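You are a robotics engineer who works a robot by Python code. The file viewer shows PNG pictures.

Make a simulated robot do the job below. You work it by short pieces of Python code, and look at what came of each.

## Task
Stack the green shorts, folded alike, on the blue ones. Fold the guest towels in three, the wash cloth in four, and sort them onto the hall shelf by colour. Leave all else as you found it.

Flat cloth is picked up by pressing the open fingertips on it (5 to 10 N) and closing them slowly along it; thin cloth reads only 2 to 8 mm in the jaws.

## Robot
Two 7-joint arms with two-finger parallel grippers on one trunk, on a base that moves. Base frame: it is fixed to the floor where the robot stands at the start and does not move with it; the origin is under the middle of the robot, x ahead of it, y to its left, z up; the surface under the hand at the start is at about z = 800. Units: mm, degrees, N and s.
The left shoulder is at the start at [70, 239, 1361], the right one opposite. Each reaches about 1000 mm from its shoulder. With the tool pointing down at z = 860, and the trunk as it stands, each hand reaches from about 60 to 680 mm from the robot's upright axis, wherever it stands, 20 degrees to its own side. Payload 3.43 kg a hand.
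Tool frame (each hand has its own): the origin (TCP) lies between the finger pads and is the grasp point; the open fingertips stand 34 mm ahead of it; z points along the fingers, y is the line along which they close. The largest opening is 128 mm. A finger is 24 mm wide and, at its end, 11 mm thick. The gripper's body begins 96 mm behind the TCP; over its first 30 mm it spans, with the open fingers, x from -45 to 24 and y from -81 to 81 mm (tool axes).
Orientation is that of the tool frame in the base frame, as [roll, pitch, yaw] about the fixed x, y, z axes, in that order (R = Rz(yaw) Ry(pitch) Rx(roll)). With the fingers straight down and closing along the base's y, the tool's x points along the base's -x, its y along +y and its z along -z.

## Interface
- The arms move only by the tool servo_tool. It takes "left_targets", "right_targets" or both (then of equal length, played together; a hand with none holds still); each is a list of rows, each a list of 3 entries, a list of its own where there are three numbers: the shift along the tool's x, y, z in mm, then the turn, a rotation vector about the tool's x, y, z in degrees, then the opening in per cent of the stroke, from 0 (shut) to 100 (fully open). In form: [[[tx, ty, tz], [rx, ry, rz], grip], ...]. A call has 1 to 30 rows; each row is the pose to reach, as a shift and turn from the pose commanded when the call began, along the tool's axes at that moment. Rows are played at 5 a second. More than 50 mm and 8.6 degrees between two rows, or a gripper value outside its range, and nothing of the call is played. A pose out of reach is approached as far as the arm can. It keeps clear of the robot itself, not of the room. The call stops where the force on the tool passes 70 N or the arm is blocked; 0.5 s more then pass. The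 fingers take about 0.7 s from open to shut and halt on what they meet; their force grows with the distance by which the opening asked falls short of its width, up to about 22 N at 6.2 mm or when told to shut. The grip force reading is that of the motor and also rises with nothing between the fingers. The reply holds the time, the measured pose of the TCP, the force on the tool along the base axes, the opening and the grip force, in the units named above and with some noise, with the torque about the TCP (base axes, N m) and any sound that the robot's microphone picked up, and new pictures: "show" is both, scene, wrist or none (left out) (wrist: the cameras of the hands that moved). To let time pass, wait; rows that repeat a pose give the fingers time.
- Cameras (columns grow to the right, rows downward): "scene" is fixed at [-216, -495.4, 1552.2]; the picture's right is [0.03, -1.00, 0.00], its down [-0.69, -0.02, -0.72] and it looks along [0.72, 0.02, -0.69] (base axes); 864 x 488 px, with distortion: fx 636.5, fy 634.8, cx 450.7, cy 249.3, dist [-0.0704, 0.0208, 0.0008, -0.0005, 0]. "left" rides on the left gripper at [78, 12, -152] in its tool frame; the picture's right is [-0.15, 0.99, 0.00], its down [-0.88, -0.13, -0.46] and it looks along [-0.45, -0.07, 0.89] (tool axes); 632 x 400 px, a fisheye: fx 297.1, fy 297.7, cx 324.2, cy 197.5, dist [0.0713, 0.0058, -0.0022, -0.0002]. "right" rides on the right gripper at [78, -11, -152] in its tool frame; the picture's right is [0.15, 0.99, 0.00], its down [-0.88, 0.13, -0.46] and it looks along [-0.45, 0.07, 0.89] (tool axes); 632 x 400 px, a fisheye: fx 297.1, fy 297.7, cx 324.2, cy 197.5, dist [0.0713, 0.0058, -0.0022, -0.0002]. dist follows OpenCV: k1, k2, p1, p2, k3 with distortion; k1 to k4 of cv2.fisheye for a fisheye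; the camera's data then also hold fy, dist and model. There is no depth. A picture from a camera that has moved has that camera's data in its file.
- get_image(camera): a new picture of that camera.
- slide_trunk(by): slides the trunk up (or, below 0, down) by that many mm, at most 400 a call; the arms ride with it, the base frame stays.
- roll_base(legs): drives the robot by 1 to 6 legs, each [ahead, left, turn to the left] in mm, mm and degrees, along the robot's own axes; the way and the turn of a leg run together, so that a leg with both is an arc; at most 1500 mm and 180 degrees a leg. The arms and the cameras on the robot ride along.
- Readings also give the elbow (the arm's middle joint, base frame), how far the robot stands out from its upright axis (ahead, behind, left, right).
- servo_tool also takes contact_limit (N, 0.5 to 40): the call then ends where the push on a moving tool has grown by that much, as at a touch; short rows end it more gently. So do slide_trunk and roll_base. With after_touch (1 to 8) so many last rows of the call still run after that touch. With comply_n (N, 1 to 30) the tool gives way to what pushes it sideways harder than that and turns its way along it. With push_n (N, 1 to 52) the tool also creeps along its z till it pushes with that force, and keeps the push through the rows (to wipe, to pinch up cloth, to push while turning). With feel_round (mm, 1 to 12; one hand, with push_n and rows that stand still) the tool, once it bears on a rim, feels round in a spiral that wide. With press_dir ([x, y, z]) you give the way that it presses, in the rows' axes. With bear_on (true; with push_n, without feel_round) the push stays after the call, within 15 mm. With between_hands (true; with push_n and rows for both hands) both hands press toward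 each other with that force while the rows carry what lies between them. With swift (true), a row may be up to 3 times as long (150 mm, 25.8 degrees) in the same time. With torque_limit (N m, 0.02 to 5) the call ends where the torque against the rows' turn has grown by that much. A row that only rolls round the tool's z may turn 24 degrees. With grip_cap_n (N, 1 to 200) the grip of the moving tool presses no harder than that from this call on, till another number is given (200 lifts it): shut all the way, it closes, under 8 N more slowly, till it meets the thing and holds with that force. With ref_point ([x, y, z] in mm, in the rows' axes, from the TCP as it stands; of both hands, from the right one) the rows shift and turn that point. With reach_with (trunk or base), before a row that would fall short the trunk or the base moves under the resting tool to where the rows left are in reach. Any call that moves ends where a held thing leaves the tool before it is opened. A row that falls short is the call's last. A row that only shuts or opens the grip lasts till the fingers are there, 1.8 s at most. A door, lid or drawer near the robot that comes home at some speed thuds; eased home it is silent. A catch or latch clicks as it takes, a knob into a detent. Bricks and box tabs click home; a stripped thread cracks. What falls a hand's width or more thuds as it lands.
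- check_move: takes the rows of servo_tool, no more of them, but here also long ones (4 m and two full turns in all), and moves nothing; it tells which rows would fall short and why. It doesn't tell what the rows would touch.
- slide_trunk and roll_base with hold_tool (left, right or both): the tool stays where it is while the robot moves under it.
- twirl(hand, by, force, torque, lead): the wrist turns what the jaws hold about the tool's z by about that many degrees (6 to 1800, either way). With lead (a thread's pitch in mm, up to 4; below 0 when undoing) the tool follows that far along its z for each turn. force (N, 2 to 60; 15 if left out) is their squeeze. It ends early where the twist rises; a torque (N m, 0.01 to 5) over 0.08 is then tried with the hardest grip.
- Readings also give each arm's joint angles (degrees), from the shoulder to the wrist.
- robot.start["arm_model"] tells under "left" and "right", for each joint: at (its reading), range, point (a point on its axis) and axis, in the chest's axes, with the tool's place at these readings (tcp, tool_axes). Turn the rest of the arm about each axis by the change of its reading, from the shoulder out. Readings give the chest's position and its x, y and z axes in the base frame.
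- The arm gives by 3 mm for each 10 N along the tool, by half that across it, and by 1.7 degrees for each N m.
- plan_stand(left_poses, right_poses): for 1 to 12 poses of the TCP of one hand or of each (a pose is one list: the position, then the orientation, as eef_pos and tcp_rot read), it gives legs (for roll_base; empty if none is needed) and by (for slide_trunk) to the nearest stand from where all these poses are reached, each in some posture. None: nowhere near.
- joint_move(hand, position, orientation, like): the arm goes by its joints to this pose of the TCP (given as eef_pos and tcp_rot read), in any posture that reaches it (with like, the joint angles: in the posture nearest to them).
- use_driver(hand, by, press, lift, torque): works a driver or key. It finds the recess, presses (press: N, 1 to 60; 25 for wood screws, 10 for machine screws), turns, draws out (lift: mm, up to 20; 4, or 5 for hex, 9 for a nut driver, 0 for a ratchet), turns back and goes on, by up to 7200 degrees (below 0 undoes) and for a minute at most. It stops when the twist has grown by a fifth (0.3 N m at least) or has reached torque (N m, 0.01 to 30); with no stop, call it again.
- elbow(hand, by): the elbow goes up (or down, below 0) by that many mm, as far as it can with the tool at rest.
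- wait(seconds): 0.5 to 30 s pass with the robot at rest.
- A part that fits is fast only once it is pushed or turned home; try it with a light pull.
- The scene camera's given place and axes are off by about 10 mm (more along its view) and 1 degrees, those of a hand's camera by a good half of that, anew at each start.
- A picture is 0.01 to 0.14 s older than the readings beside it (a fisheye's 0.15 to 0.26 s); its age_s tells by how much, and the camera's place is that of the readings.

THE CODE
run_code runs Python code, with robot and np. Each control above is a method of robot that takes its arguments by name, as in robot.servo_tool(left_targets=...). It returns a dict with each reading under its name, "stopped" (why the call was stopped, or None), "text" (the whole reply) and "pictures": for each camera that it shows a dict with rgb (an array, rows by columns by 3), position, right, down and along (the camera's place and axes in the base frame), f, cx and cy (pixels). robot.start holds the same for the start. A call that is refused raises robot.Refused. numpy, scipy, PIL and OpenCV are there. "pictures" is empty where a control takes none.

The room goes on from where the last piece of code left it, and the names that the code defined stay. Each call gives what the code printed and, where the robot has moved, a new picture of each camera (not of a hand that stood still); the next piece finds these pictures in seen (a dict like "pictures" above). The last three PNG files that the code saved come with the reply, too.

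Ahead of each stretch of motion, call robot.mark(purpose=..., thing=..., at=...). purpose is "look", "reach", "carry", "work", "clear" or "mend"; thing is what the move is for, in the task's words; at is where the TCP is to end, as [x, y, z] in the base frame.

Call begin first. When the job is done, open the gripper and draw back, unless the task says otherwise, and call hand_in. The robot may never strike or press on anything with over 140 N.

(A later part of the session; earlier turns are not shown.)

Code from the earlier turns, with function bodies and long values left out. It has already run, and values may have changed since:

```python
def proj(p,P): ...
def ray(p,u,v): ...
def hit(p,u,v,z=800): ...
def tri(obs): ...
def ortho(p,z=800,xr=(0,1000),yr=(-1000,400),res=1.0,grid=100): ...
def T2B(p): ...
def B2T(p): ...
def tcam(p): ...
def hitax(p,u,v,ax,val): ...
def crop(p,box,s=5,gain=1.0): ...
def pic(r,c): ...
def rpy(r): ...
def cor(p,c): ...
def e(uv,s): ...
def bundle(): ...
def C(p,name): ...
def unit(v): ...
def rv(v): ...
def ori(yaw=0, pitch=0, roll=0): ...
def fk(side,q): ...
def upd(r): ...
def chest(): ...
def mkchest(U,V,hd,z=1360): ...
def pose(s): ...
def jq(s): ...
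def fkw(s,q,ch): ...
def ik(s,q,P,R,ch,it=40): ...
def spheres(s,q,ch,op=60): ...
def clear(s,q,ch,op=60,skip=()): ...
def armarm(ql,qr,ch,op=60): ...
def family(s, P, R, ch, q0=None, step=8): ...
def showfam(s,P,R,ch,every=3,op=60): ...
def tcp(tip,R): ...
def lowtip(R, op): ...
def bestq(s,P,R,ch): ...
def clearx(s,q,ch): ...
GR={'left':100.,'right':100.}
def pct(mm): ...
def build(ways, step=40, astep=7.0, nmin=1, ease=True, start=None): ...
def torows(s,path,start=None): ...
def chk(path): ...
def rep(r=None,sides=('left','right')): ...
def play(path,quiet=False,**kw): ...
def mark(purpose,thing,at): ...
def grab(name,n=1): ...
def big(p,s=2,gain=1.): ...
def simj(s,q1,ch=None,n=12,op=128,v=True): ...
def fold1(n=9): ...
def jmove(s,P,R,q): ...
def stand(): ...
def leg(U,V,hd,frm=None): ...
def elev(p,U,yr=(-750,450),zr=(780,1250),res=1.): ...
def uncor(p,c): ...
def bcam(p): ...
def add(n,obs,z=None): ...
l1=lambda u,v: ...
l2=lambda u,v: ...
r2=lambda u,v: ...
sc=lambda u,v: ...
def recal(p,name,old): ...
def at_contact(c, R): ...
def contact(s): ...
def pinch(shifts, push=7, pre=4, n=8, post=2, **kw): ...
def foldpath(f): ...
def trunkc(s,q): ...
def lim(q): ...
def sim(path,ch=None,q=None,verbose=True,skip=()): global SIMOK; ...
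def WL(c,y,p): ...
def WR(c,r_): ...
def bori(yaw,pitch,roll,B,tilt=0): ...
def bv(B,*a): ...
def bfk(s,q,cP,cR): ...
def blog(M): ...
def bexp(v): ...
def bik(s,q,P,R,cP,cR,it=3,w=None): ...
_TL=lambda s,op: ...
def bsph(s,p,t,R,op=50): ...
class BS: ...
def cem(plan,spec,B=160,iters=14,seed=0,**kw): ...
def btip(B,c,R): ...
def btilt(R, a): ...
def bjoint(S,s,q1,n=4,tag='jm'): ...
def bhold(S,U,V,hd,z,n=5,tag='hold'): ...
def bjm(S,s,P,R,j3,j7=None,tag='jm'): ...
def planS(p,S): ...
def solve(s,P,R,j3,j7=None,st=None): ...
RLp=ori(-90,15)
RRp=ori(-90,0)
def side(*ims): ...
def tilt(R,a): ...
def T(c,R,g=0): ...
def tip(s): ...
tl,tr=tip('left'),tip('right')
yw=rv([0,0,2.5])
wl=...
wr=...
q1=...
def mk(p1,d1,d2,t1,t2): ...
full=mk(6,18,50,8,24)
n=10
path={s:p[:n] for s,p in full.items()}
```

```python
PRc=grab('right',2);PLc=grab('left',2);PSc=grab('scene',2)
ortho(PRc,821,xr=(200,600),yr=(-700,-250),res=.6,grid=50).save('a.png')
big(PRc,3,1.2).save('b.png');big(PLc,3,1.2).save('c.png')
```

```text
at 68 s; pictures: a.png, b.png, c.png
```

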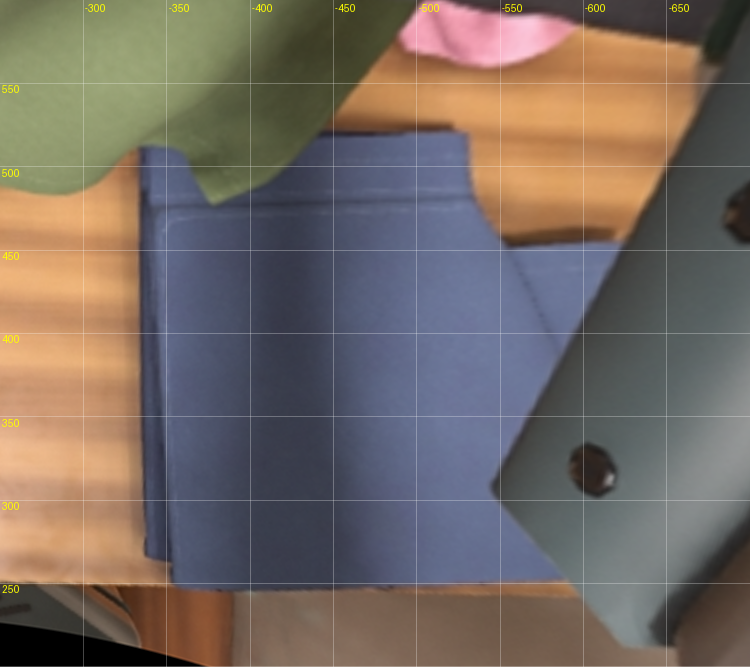

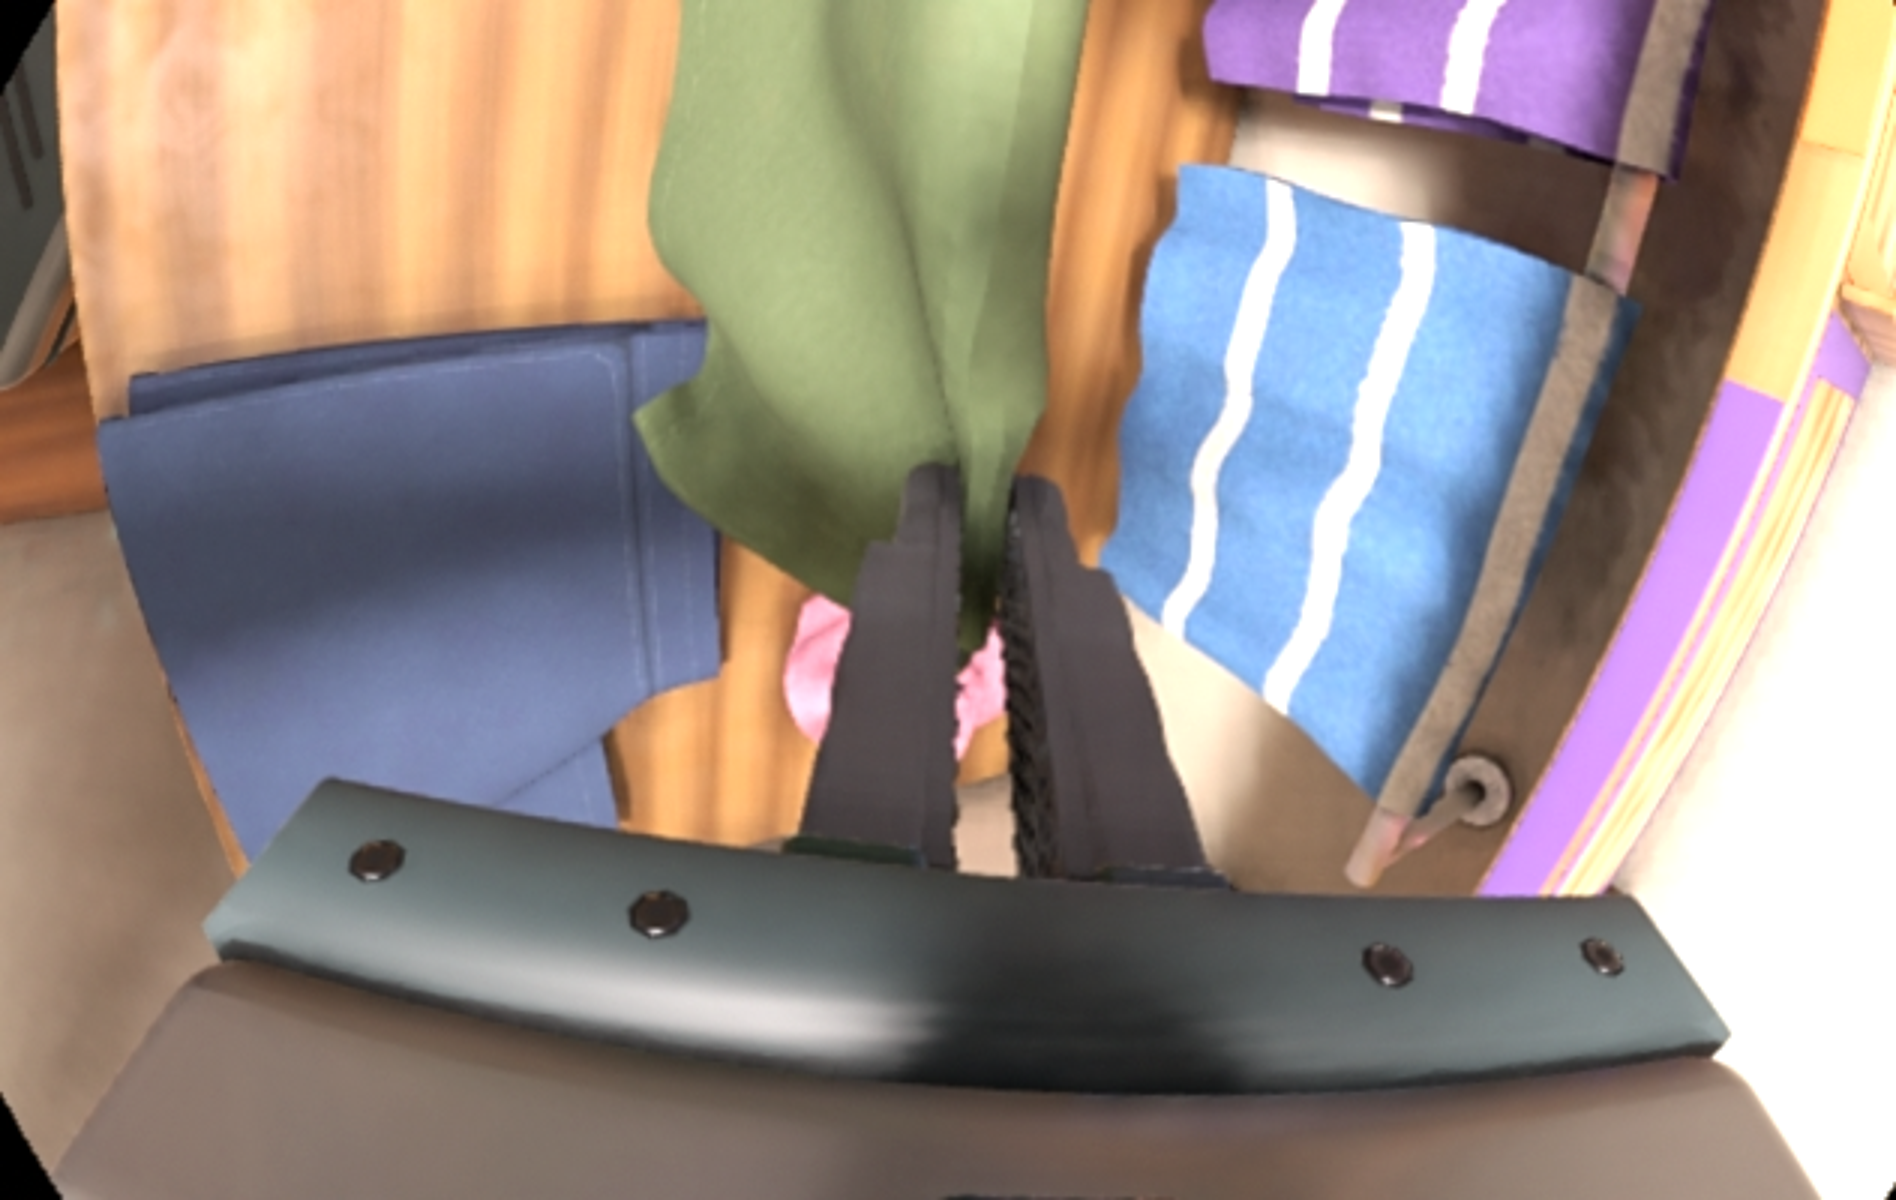

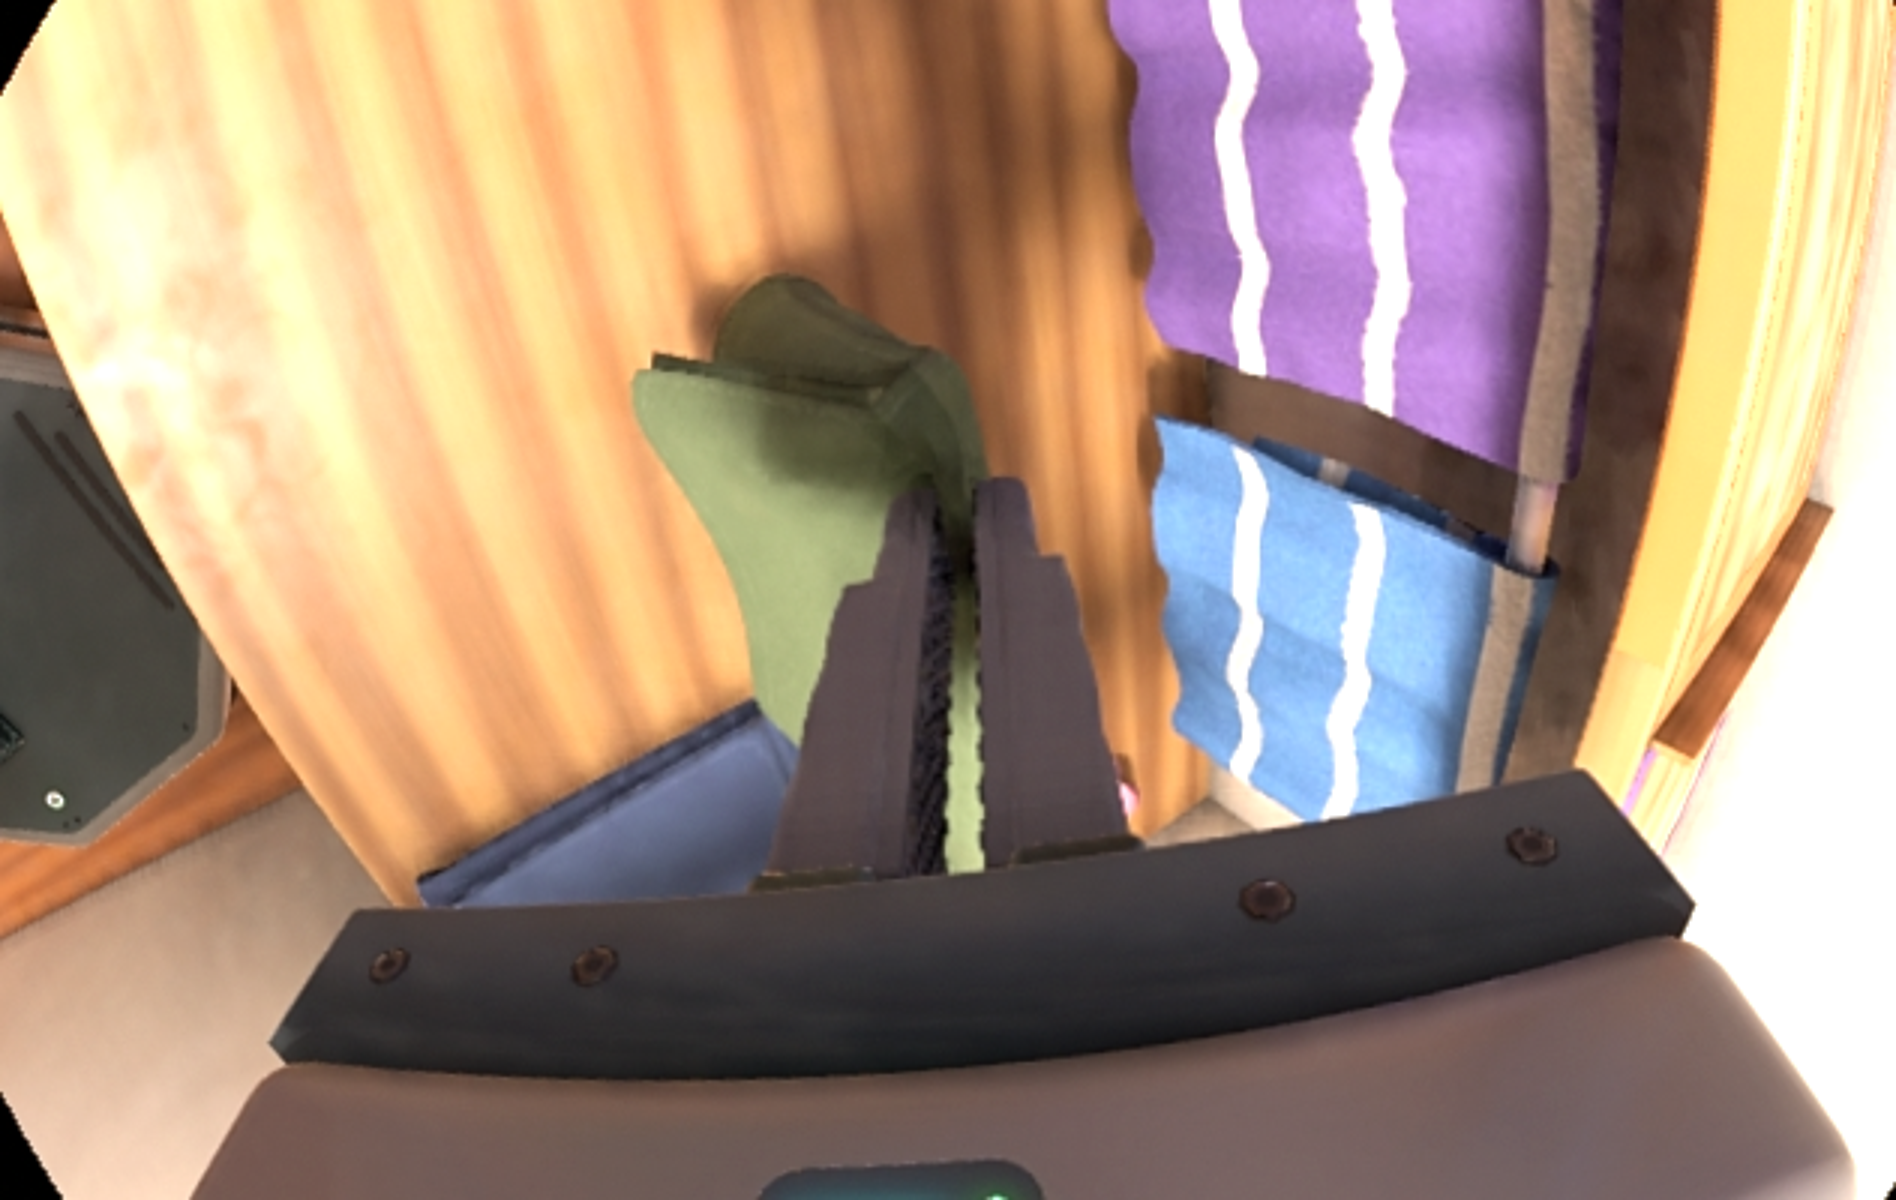

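```python
RL1=yw@tilt(RLp,40);RR1=yw@tilt(ori(-90,4),40);RL2=yw@tilt(RLp,45);RR2=yw@tilt(ori(-90,6),45)
wl=[T([510,-250,1095],tilt(ori(-90,11),39)),T([528,-378,1090],RL1),T([522,-387,1066],RL1),T([495,-388,1042],RL1)]
wr=[T([515,-441,1095],tilt(RRp,39)),T([536,-568,1090],RR1),T([530,-577,1066],RR1),T([503,-578,1042],RR1)]
path=build({'left':wl,'right':wr},step=28); q=sim(path)
st2={s:path[s][-1][:2] for s in path}
path2=build({'left':[T([390,-393,948],RL2),T([282,-399,843],RL2)],'right':[T([398,-583,948],RR2),T([290,-589,843],RR2)]},step=24,start=st2); sim(path2,q=q)
chk({s:path[s]+path2[s] for s in path})
```

```text
sim left 13 rows err 0 clear (92, 'lwall', 'elbow', 0) trunk 158 lim 10 q [ 61. -11. -87.  76.  23. -68. -10.] elb [ 214.   -6. 1252.]
 sim right 13 rows err 0 clear (59, 'rwall', 'wrist', 11) trunk 94 lim 9 q [ 11.  16.  22. 114.  15. -89.  84.] elb [  51. -533. 1059.]
 arms (54, 'body', 'cam', 0)
 sim left 14 rows err 0 clear (116, 'table', 'body', 13) trunk 78 lim 12 q [  36.   -9. -107.   81.  -10.  -72.   11.] elb [  91.   -9. 1111.]
 sim right 14 rows err 0 clear (57, 'rwall', 'wrist', 12) trunk 63 lim 24 q [-26.   2.  27. 114.  20. -46.  75.] elb [-228. -487. 1058.]
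 arms (58, 'body', 'cam', 6)
every row is in reach
at 68 s; pictures: scene
```

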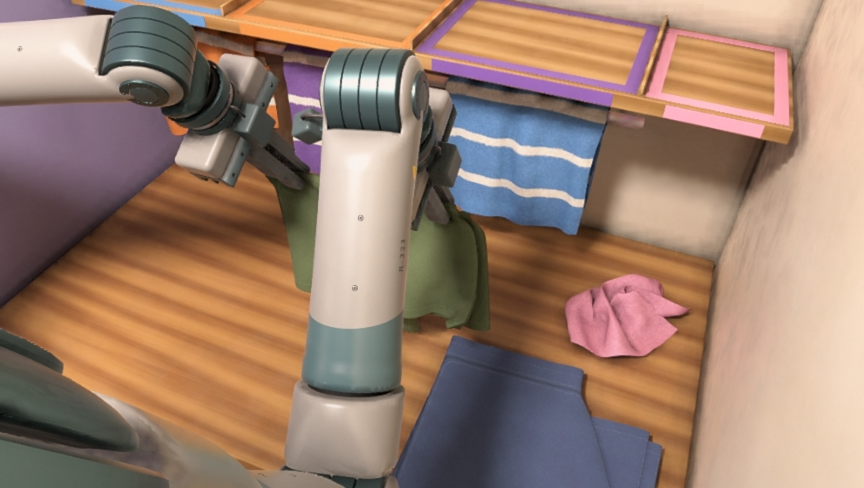

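```python
r=play(path)
pl=grab('left');pr=grab('right');ps=grab('scene')
side(big(pl,2,1.2).crop((300,0,1000,700)),big(pr,2,1.2).crop((100,0,1000,700))).save('a.png')
```

```text
left tcp [ 472.1 -380.6 1069. ] tip [ 493.6 -388.4 1043.8] F [-0.2 -0.8 -1.3] op 7.6 gf 20.7 q [ 60. -11. -87.  78.  23. -70. -10.] elb [ 213.   -7. 1249.] (168, 'shelf', 'finger')
right tcp [ 480.2 -577.1 1066.7] tip [ 502.  -578.3 1040.6] F [ 0.3  0.  -1.2] op 9.7 gf 20.1 q [ 11.  15.  21. 116.  14. -90.  84.] elb [  51. -535. 1056.] (60, 'rwall', 'wrist')
left joints allow a turn about the tool's z of: [200.0, -80.0]
right joints allow a turn about the tool's z of: [110.0, -330.0]
stops so far: 1
at 72 s; pictures: scene, right, left, a.png
```

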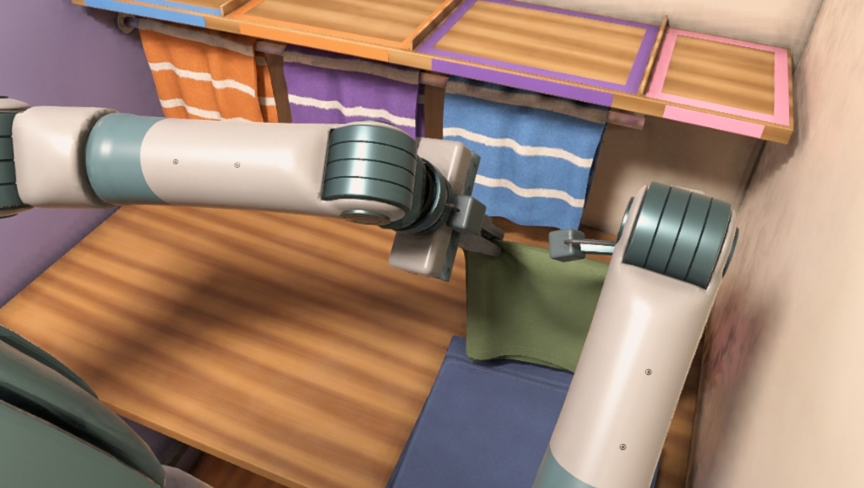

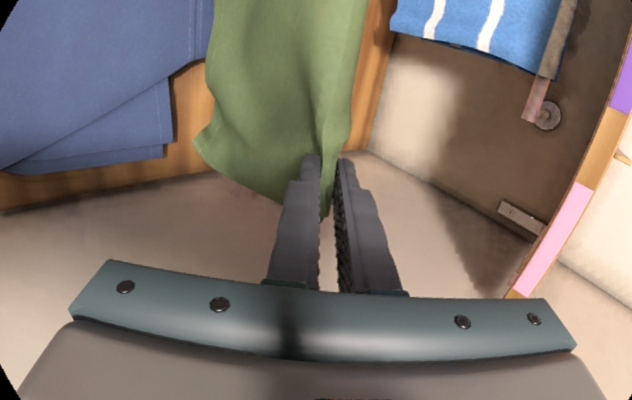

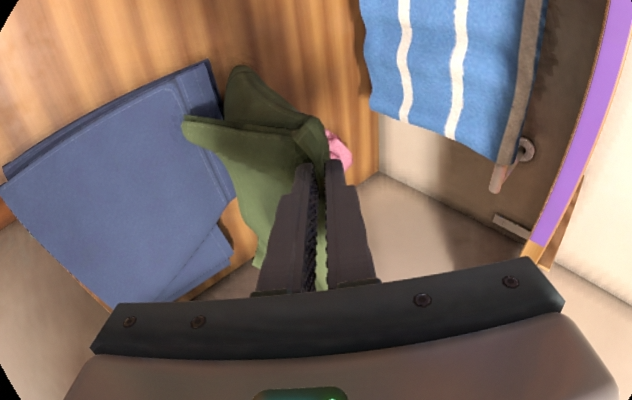

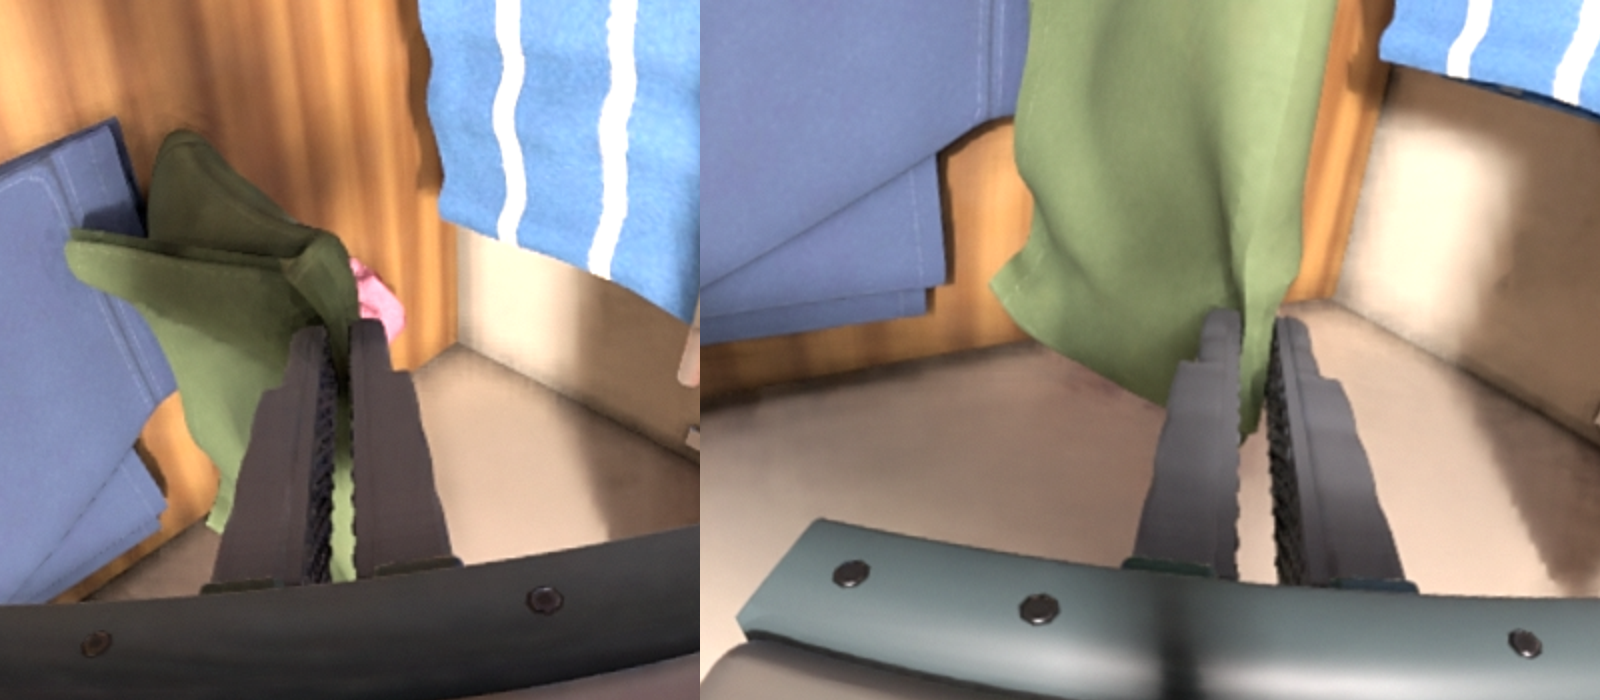

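```python
wl=[T([494,-387,1076],RL1),T([484,-388,1066],RL1),T([462,-389,1036],RL1)]
wr=[T([502,-577,1076],RR1),T([492,-578,1066],RR1),T([470,-579,1036],RR1)]
path=build({'left':wl,'right':wr},step=13); q=sim(path)
mark('carry','green shorts',tcp([282,-399,843],RL2))
r=play(path)
pl=grab('left');pr=grab('right');ps=grab('scene')
side(big(pl,2,1.2).crop((200,0,1000,700)),big(pr,2,1.2).crop((100,0,1000,700))).save('a.png')
```

```text
sim left 8 rows err 0 clear (153, 'shelf', 'finger', 2) trunk 160 lim 12 q [ 59. -10. -88.  82.  21. -73.  -7.] elb [ 208.    1. 1237.]
 sim right 8 rows err 0 clear (58, 'rwall', 'wrist', 0) trunk 125 lim 20 q [  7.  15.  23. 120.  15. -90.  84.] elb [  22. -535. 1048.]
 arms (66, 'body', 'cam', 0)
left tcp [ 440.2 -381.1 1063.5] tip [ 461.7 -389.1 1038.4] F [ 0.1 -0.1 -1.2] op 7.6 gf 19.8 q [ 59.  -9. -89.  84.  21. -73.  -7.] elb [ 213.    7. 1241.] (196, 'shelf', 'finger')
right tcp [ 448.6 -576.7 1061. ] tip [ 470.8 -578.1 1035.2] F [ 0.3  1.  -2.2] op 9.7 gf 20.1 q [  6.  14.  23. 120.  15. -90.  84.] elb [  20. -531. 1048.] (61, 'rwall', 'wrist')
left joints allow a turn about the tool's z of: [210.0, -80.0]
right joints allow a turn about the tool's z of: [100.0, -340.0]
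stops so far: 1
at 74 s; pictures: scene, right, left, a.png
```

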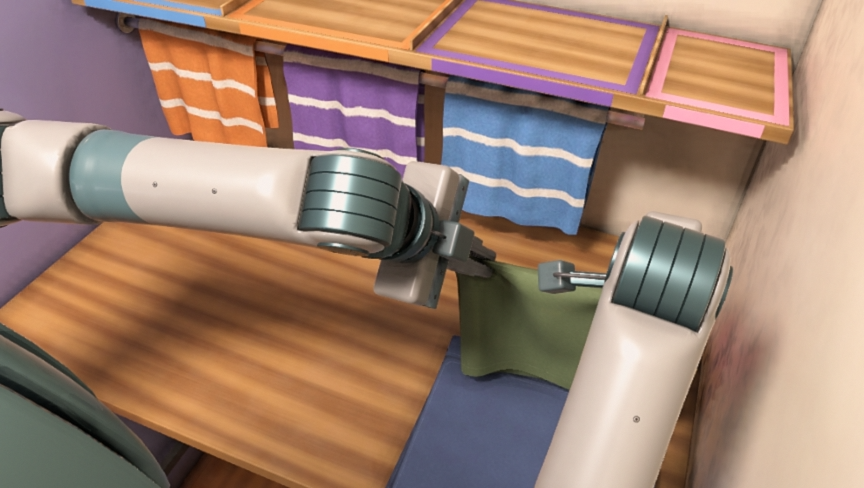

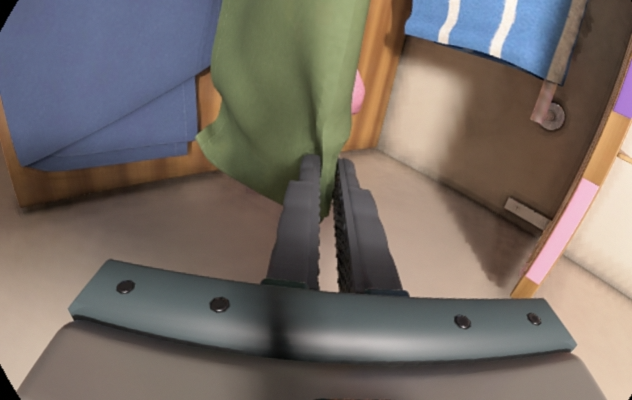

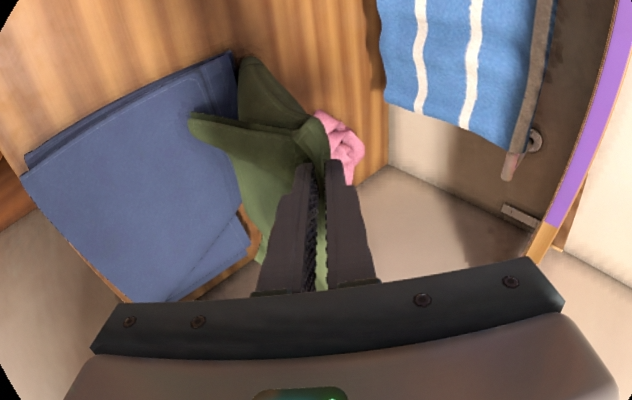

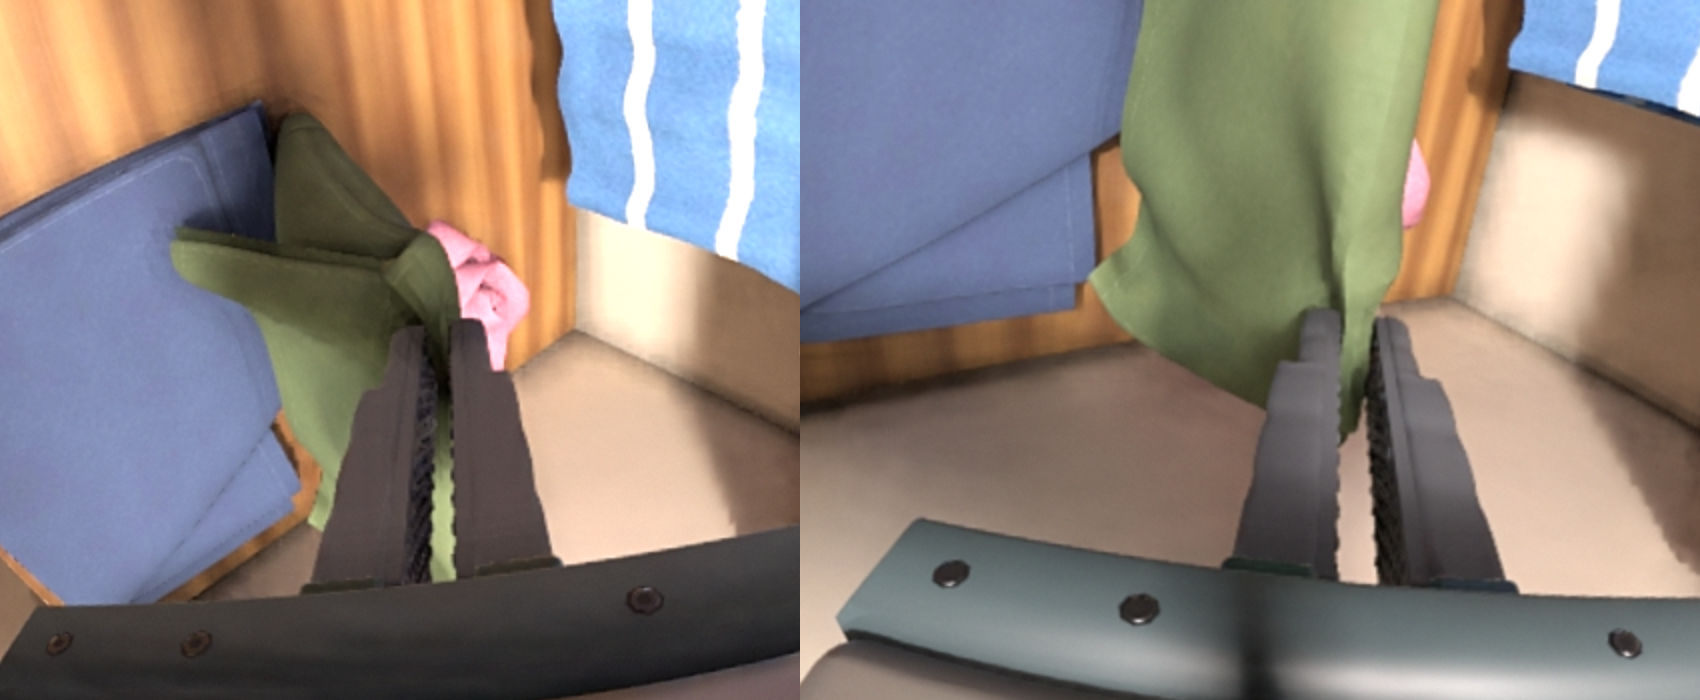

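```python
for V in(-75,-85,-95): print('free',V,hitax(PLc,*e((785,275),3),1,V).round(),hitax(PLc,*e((718,345),3),1,V).round())
for V in(-335,-345,-355): print('now',V,hitax(pl,246,57,1,V).round(), 'hem',hitax(pl,188,116,1,V-35).round())
print('blue corner',hit(pl,226,54,821).round(),hit(pl,231,50,802).round())
print('hem L',tri([(pl,187,122),(ps,463,376)]))
crop(pl,(170,30,330,170),8,1.5).save('a.png');crop(ps,(420,240,620,420),6,1.5).save('b.png')
```

```text
free -75 [ 481.  -75. 1032.] [ 450.  -75. 1076.]
free -85 [500. -85. 978.] [ 460.  -85. 1034.]
free -95 [520. -95. 924.] [471. -95. 992.]
now -335 [ 505. -335.  886.] hem [ 430. -370.  881.]
now -345 [ 528. -345.  840.] hem [ 437. -380.  851.]
now -355 [ 550. -355.  795.] hem [ 443. -390.  822.]
blue corner [ 512. -337.  821.] [ 528. -338.  802.]
hem L (array([ 430.35410905, -382.13005452,  856.59910165]), [array([-2.1, -0.7]), array([ 1.5, -1.1])])
at 74 s; pictures: a.png, b.png
```

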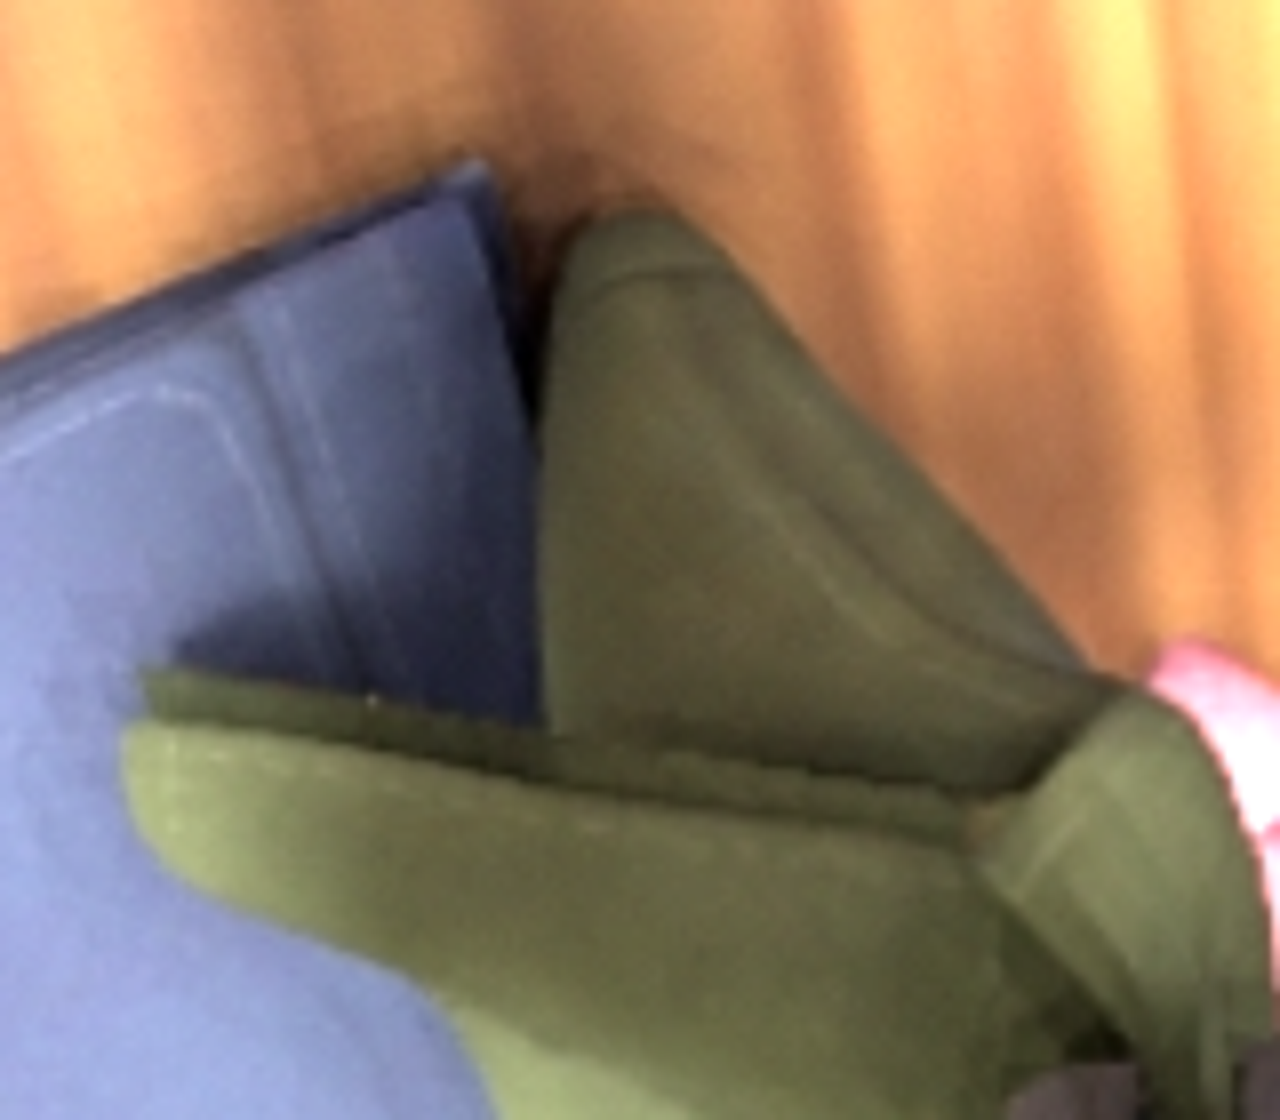

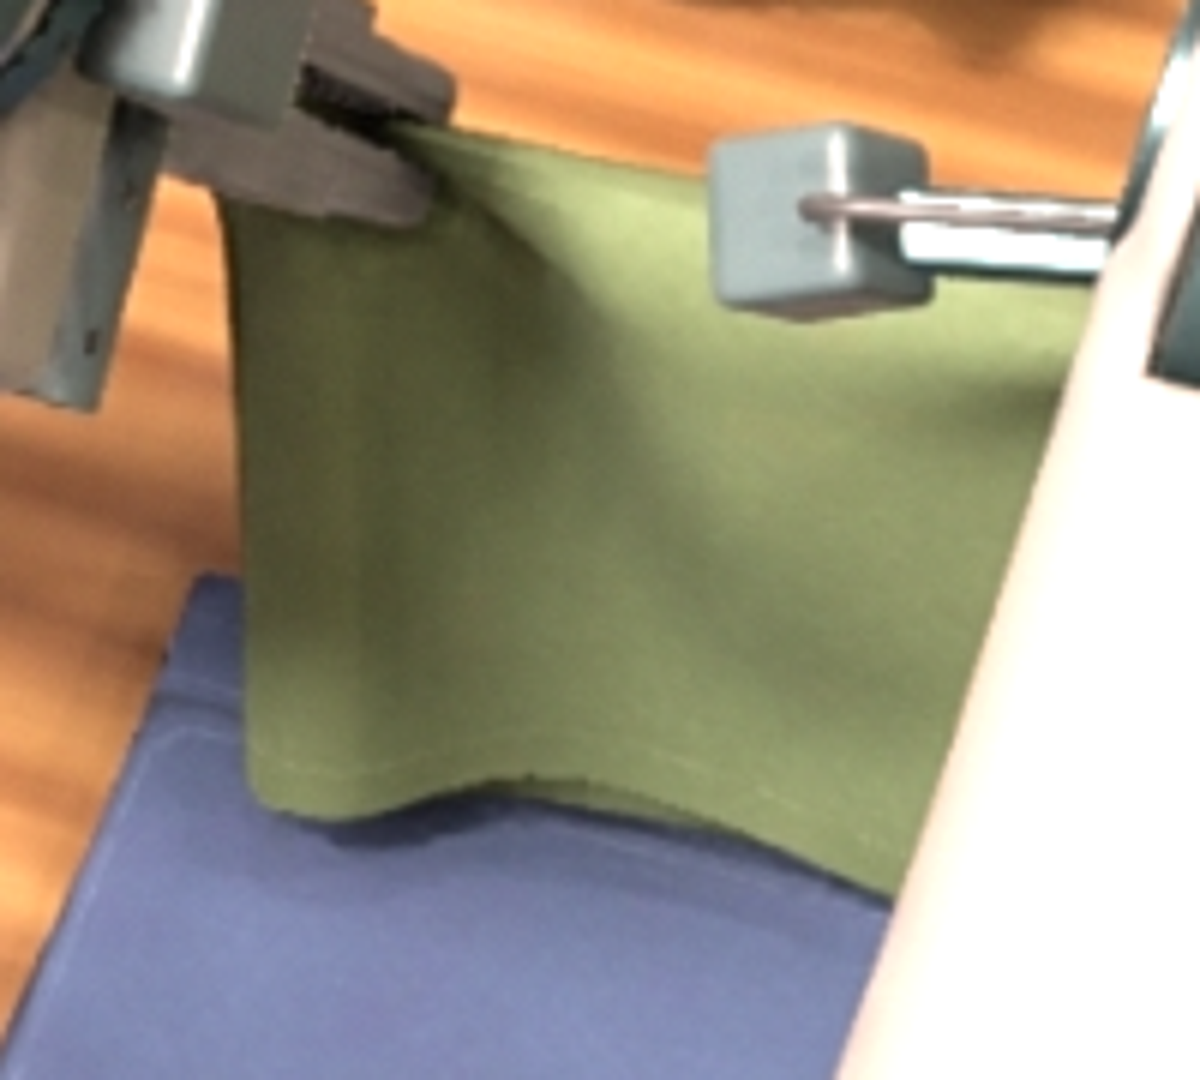

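```python
wl=[T([470,-390,1008],RL1),T([440,-391,982],RL1),T([370,-394,924],RL2),T([283,-399,845],RL2)]
wr=[T([478,-580,1008],RR1),T([448,-581,982],RR1),T([378,-584,924],RR2),T([291,-589,845],RR2)]
path=build({'left':wl,'right':wr},step=20); q=sim(path)
r=play(path)
pl=grab('left');pr=grab('right');ps=grab('scene')
side(big(pl,2,1.2).crop((200,0,1100,700)),big(pr,2,1.2).crop((200,0,1100,700))).save('a.png')
```

```text
sim left 16 rows err 0 clear (117, 'table', 'body', 15) trunk 80 lim 13 q [  36.   -9. -107.   82.  -10.  -72.   11.] elb [  93.   -9. 1111.]
 sim right 16 rows err 0 clear (56, 'rwall', 'wrist', 3) trunk 60 lim 25 q [-26.   2.  27. 114.  20. -47.  74.] elb [-227. -486. 1056.]
 arms (58, 'body', 'cam', 9)
left tcp [ 261.2 -392.8  866.8] tip [ 285.  -400.8  843.9] F [ 2.3 -0.2  5. ] op 7.8 gf 20.9 q [  36.   -8. -106.   82.  -11.  -72.   11.] elb [  89.   -6. 1110.] (118, 'table', 'body')
right tcp [ 264.9 -587.3  868.3] tip [ 288.8 -589.8  844.2] F [ 0.6 -0.1  0.8] op 9.8 gf 20.2 q [-26.   2.  27. 115.  19. -47.  74.] elb [-230. -485. 1057.] (58, 'rwall', 'wrist')
left joints allow a turn about the tool's z of: [90.0, -50.0]
right joints allow a turn about the tool's z of: [40.0, -360.0]
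stops so far: 1
at 79 s; pictures: scene, right, left, a.png
```

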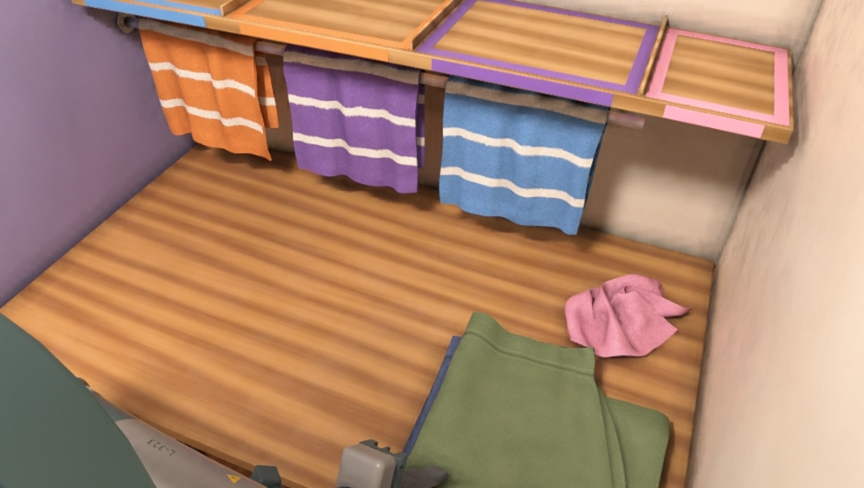

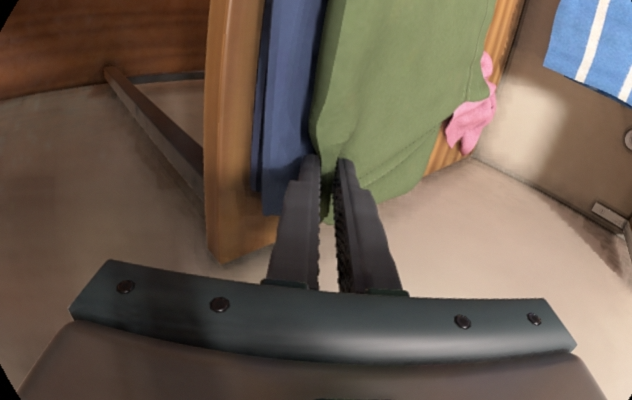

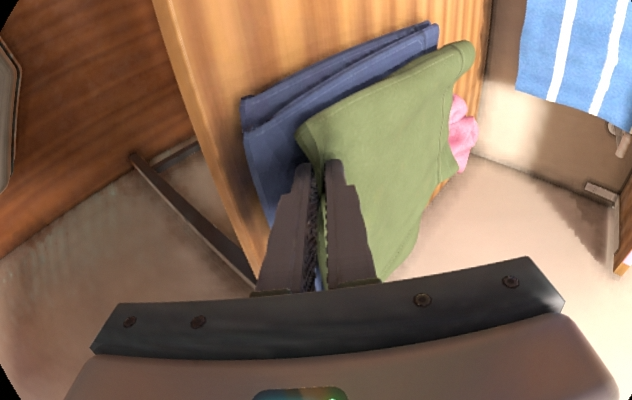

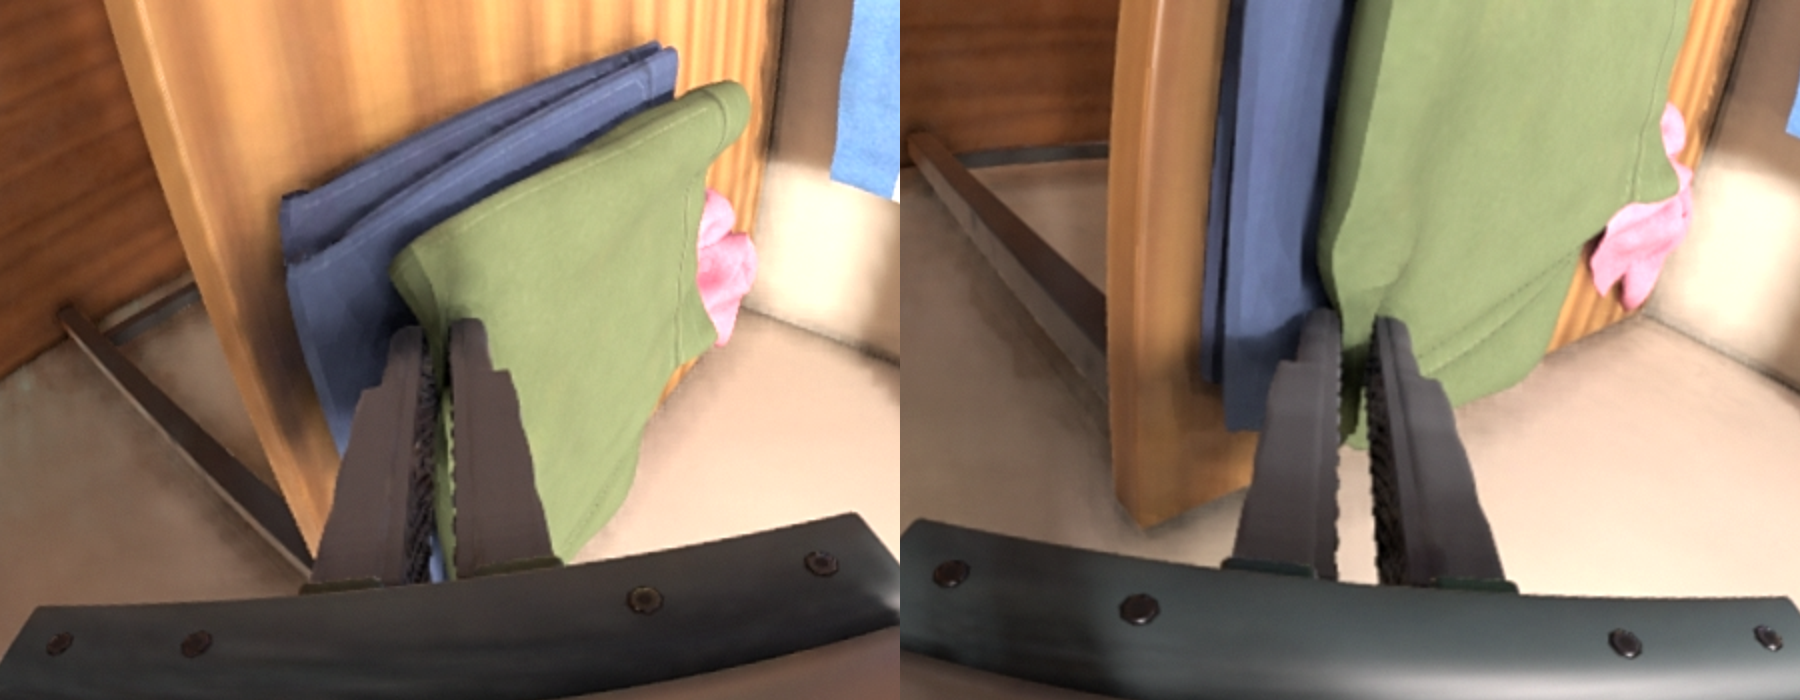

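```python
PSd=ps
print('waist L',tri([(ps,478,312),(pl,470,42)]))
print('waist R',tri([(ps,593,348),(pr,489.5,98)]))
print('blue waist L',tri([(ps,453,336),(pl,437,25)]))
side(ortho(ps,836,xr=(200,620),yr=(-700,-280),res=.6,grid=50),ortho(pl,836,xr=(200,620),yr=(-700,-280),res=.6,grid=50)).save('a.png')
```

```text
waist L (array([ 546.9261473 , -360.21628841,  851.05923269]), [array([-0.7, -0.8]), array([-0.8,  1. ])])
waist R (array([ 525.83952196, -532.9440593 ,  867.75874281]), [array([0.7, 0.3]), array([ 0.4, -0.8])])
blue waist L (array([ 511.11409083, -336.82659517,  823.98999175]), [array([0.4, 0.5]), array([ 0.5, -0.6])])
at 79 s; pictures: a.png
```

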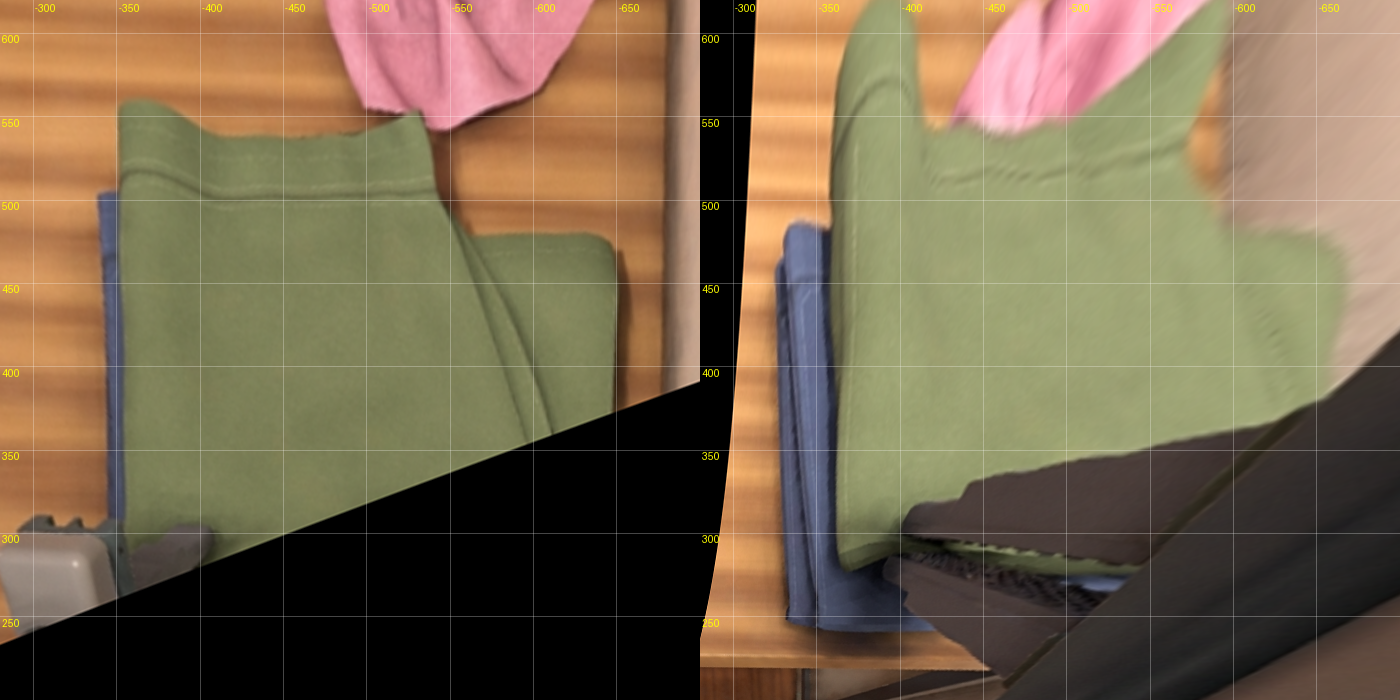

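```python
(PL,RL),(PR,RR)=pose('left'),pose('right')
d=np.array([-22,11,0])
path=build({'left':[(PL+[0,0,7]+d*.2,RL,0),(PL+[0,0,6]+d,RL,0)],'right':[(PR+[0,0,4]+d*.2,RR,0),(PR+[0,0,3]+d,RR,0)]},step=7); sim(path)
r=play(path)
(PL,RL),(PR,RR)=pose('left'),pose('right')
up=lambda R:R[:,1]*np.sign(R[2,1])
mark('clear','green shorts',PL-RL[:,2]*60)
pa=build({'left':[(PL+up(RL)*10,RL,pct(30))],'right':[(PR+up(RR)*9,RR,pct(30))]},step=3,ease=False)
GR['left']=GR['right']=pct(30)
pb=build({'left':[(PL+up(RL)*8+[-32,0,4],RL,pct(30)),(PL+[-55,0,45],RL,pct(34))],'right':[(PR+up(RR)*7+[-32,0,4],RR,pct(30)),(PR+[-55,4,45],RR,pct(34))]},step=12,start={s:pa[s][-1][:2] for s in pa})
path={s:pa[s]+pb[s] for s in pa}; sim(path)
if SIMOK['trunk']>15 and SIMOK['clear']>30 and SIMOK['lim']>6:
    r=play(path)
    pl=grab('left');pr=grab('right');ps=grab('scene')
    side(big(pl,2,1.2).crop((200,0,1100,700)),big(pr,2,1.2).crop((200,0,1100,700))).save('a.png')
```

```text
sim left 6 rows err 0 clear (118, 'table', 'body', 0) trunk 80 lim 15 q [  35.   -7. -107.   86.  -12.  -74.   12.] elb [  82.    3. 1106.]
 sim right 6 rows err 0 clear (57, 'rwall', 'wrist', 0) trunk 54 lim 23 q [-28.  -0.  26. 117.  19. -46.  74.] elb [-250. -476. 1064.]
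 arms (59, 'body', 'cam', 0)
left tcp [ 237.8 -380.8  873. ] tip [ 261.4 -388.7  849.8] F [ 1.4 -1.3 -0.1] op 7.2 gf 20.8 q [  35.   -6. -107.   87.  -12.  -75.   11.] elb [  86.    5. 1104.] (138, 'table', 'body')
right tcp [ 244.7 -575.7  872.1] tip [ 268.6 -578.2  848. ] F [ 0.8 -0.2  0.8] op 9.7 gf 20.2 q [-29.   0.  26. 117.  18. -47.  75.] elb [-248. -477. 1065.] (70, 'rwall', 'wrist')
left joints allow a turn about the tool's z of: [100.0, -110.0]
right joints allow a turn about the tool's z of: [30.0, -360.0]
stops so far: 1
 sim left 12 rows err 0 clear (135, 'table', 'body', 0) trunk 42 lim 17 q [  34.   -6. -108.   98.  -13.  -86.    9.] elb [  72.    8. 1098.]
 sim right 12 rows err 0 clear (68, 'rwall', 'wrist', 0) trunk 53 lim 16 q [-36.  -1.  27. 128.  20. -49.  76.] elb [-305. -476. 1093.]
 arms (54, 'body', 'cam', 11)
left tcp [ 183.7 -382.6  915.8] tip [ 207.2 -390.3  892.5] F [0.4 0.6 0.1] op 33.4 gf 0.0 q [  34.   -6. -108.   98.  -13.  -87.   10.] elb [  72.    4. 1098.] (207, 'table', 'body')
right tcp [ 188.7 -572.2  916.8] tip [ 212.6 -574.6  892.7] F [-0.2 -0.4  0.9] op 33.8 gf 0.0 q [-37.  -2.  28. 128.  21. -49.  76.] elb [-304. -472. 1092.] (73, 'rwall', 'wrist')
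left joints allow a turn about the tool's z of: [90.0, -130.0]
right joints allow a turn about the tool's z of: [20.0, -360.0]
stops so far: 1
at 84 s; pictures: scene, right, left, a.png
```

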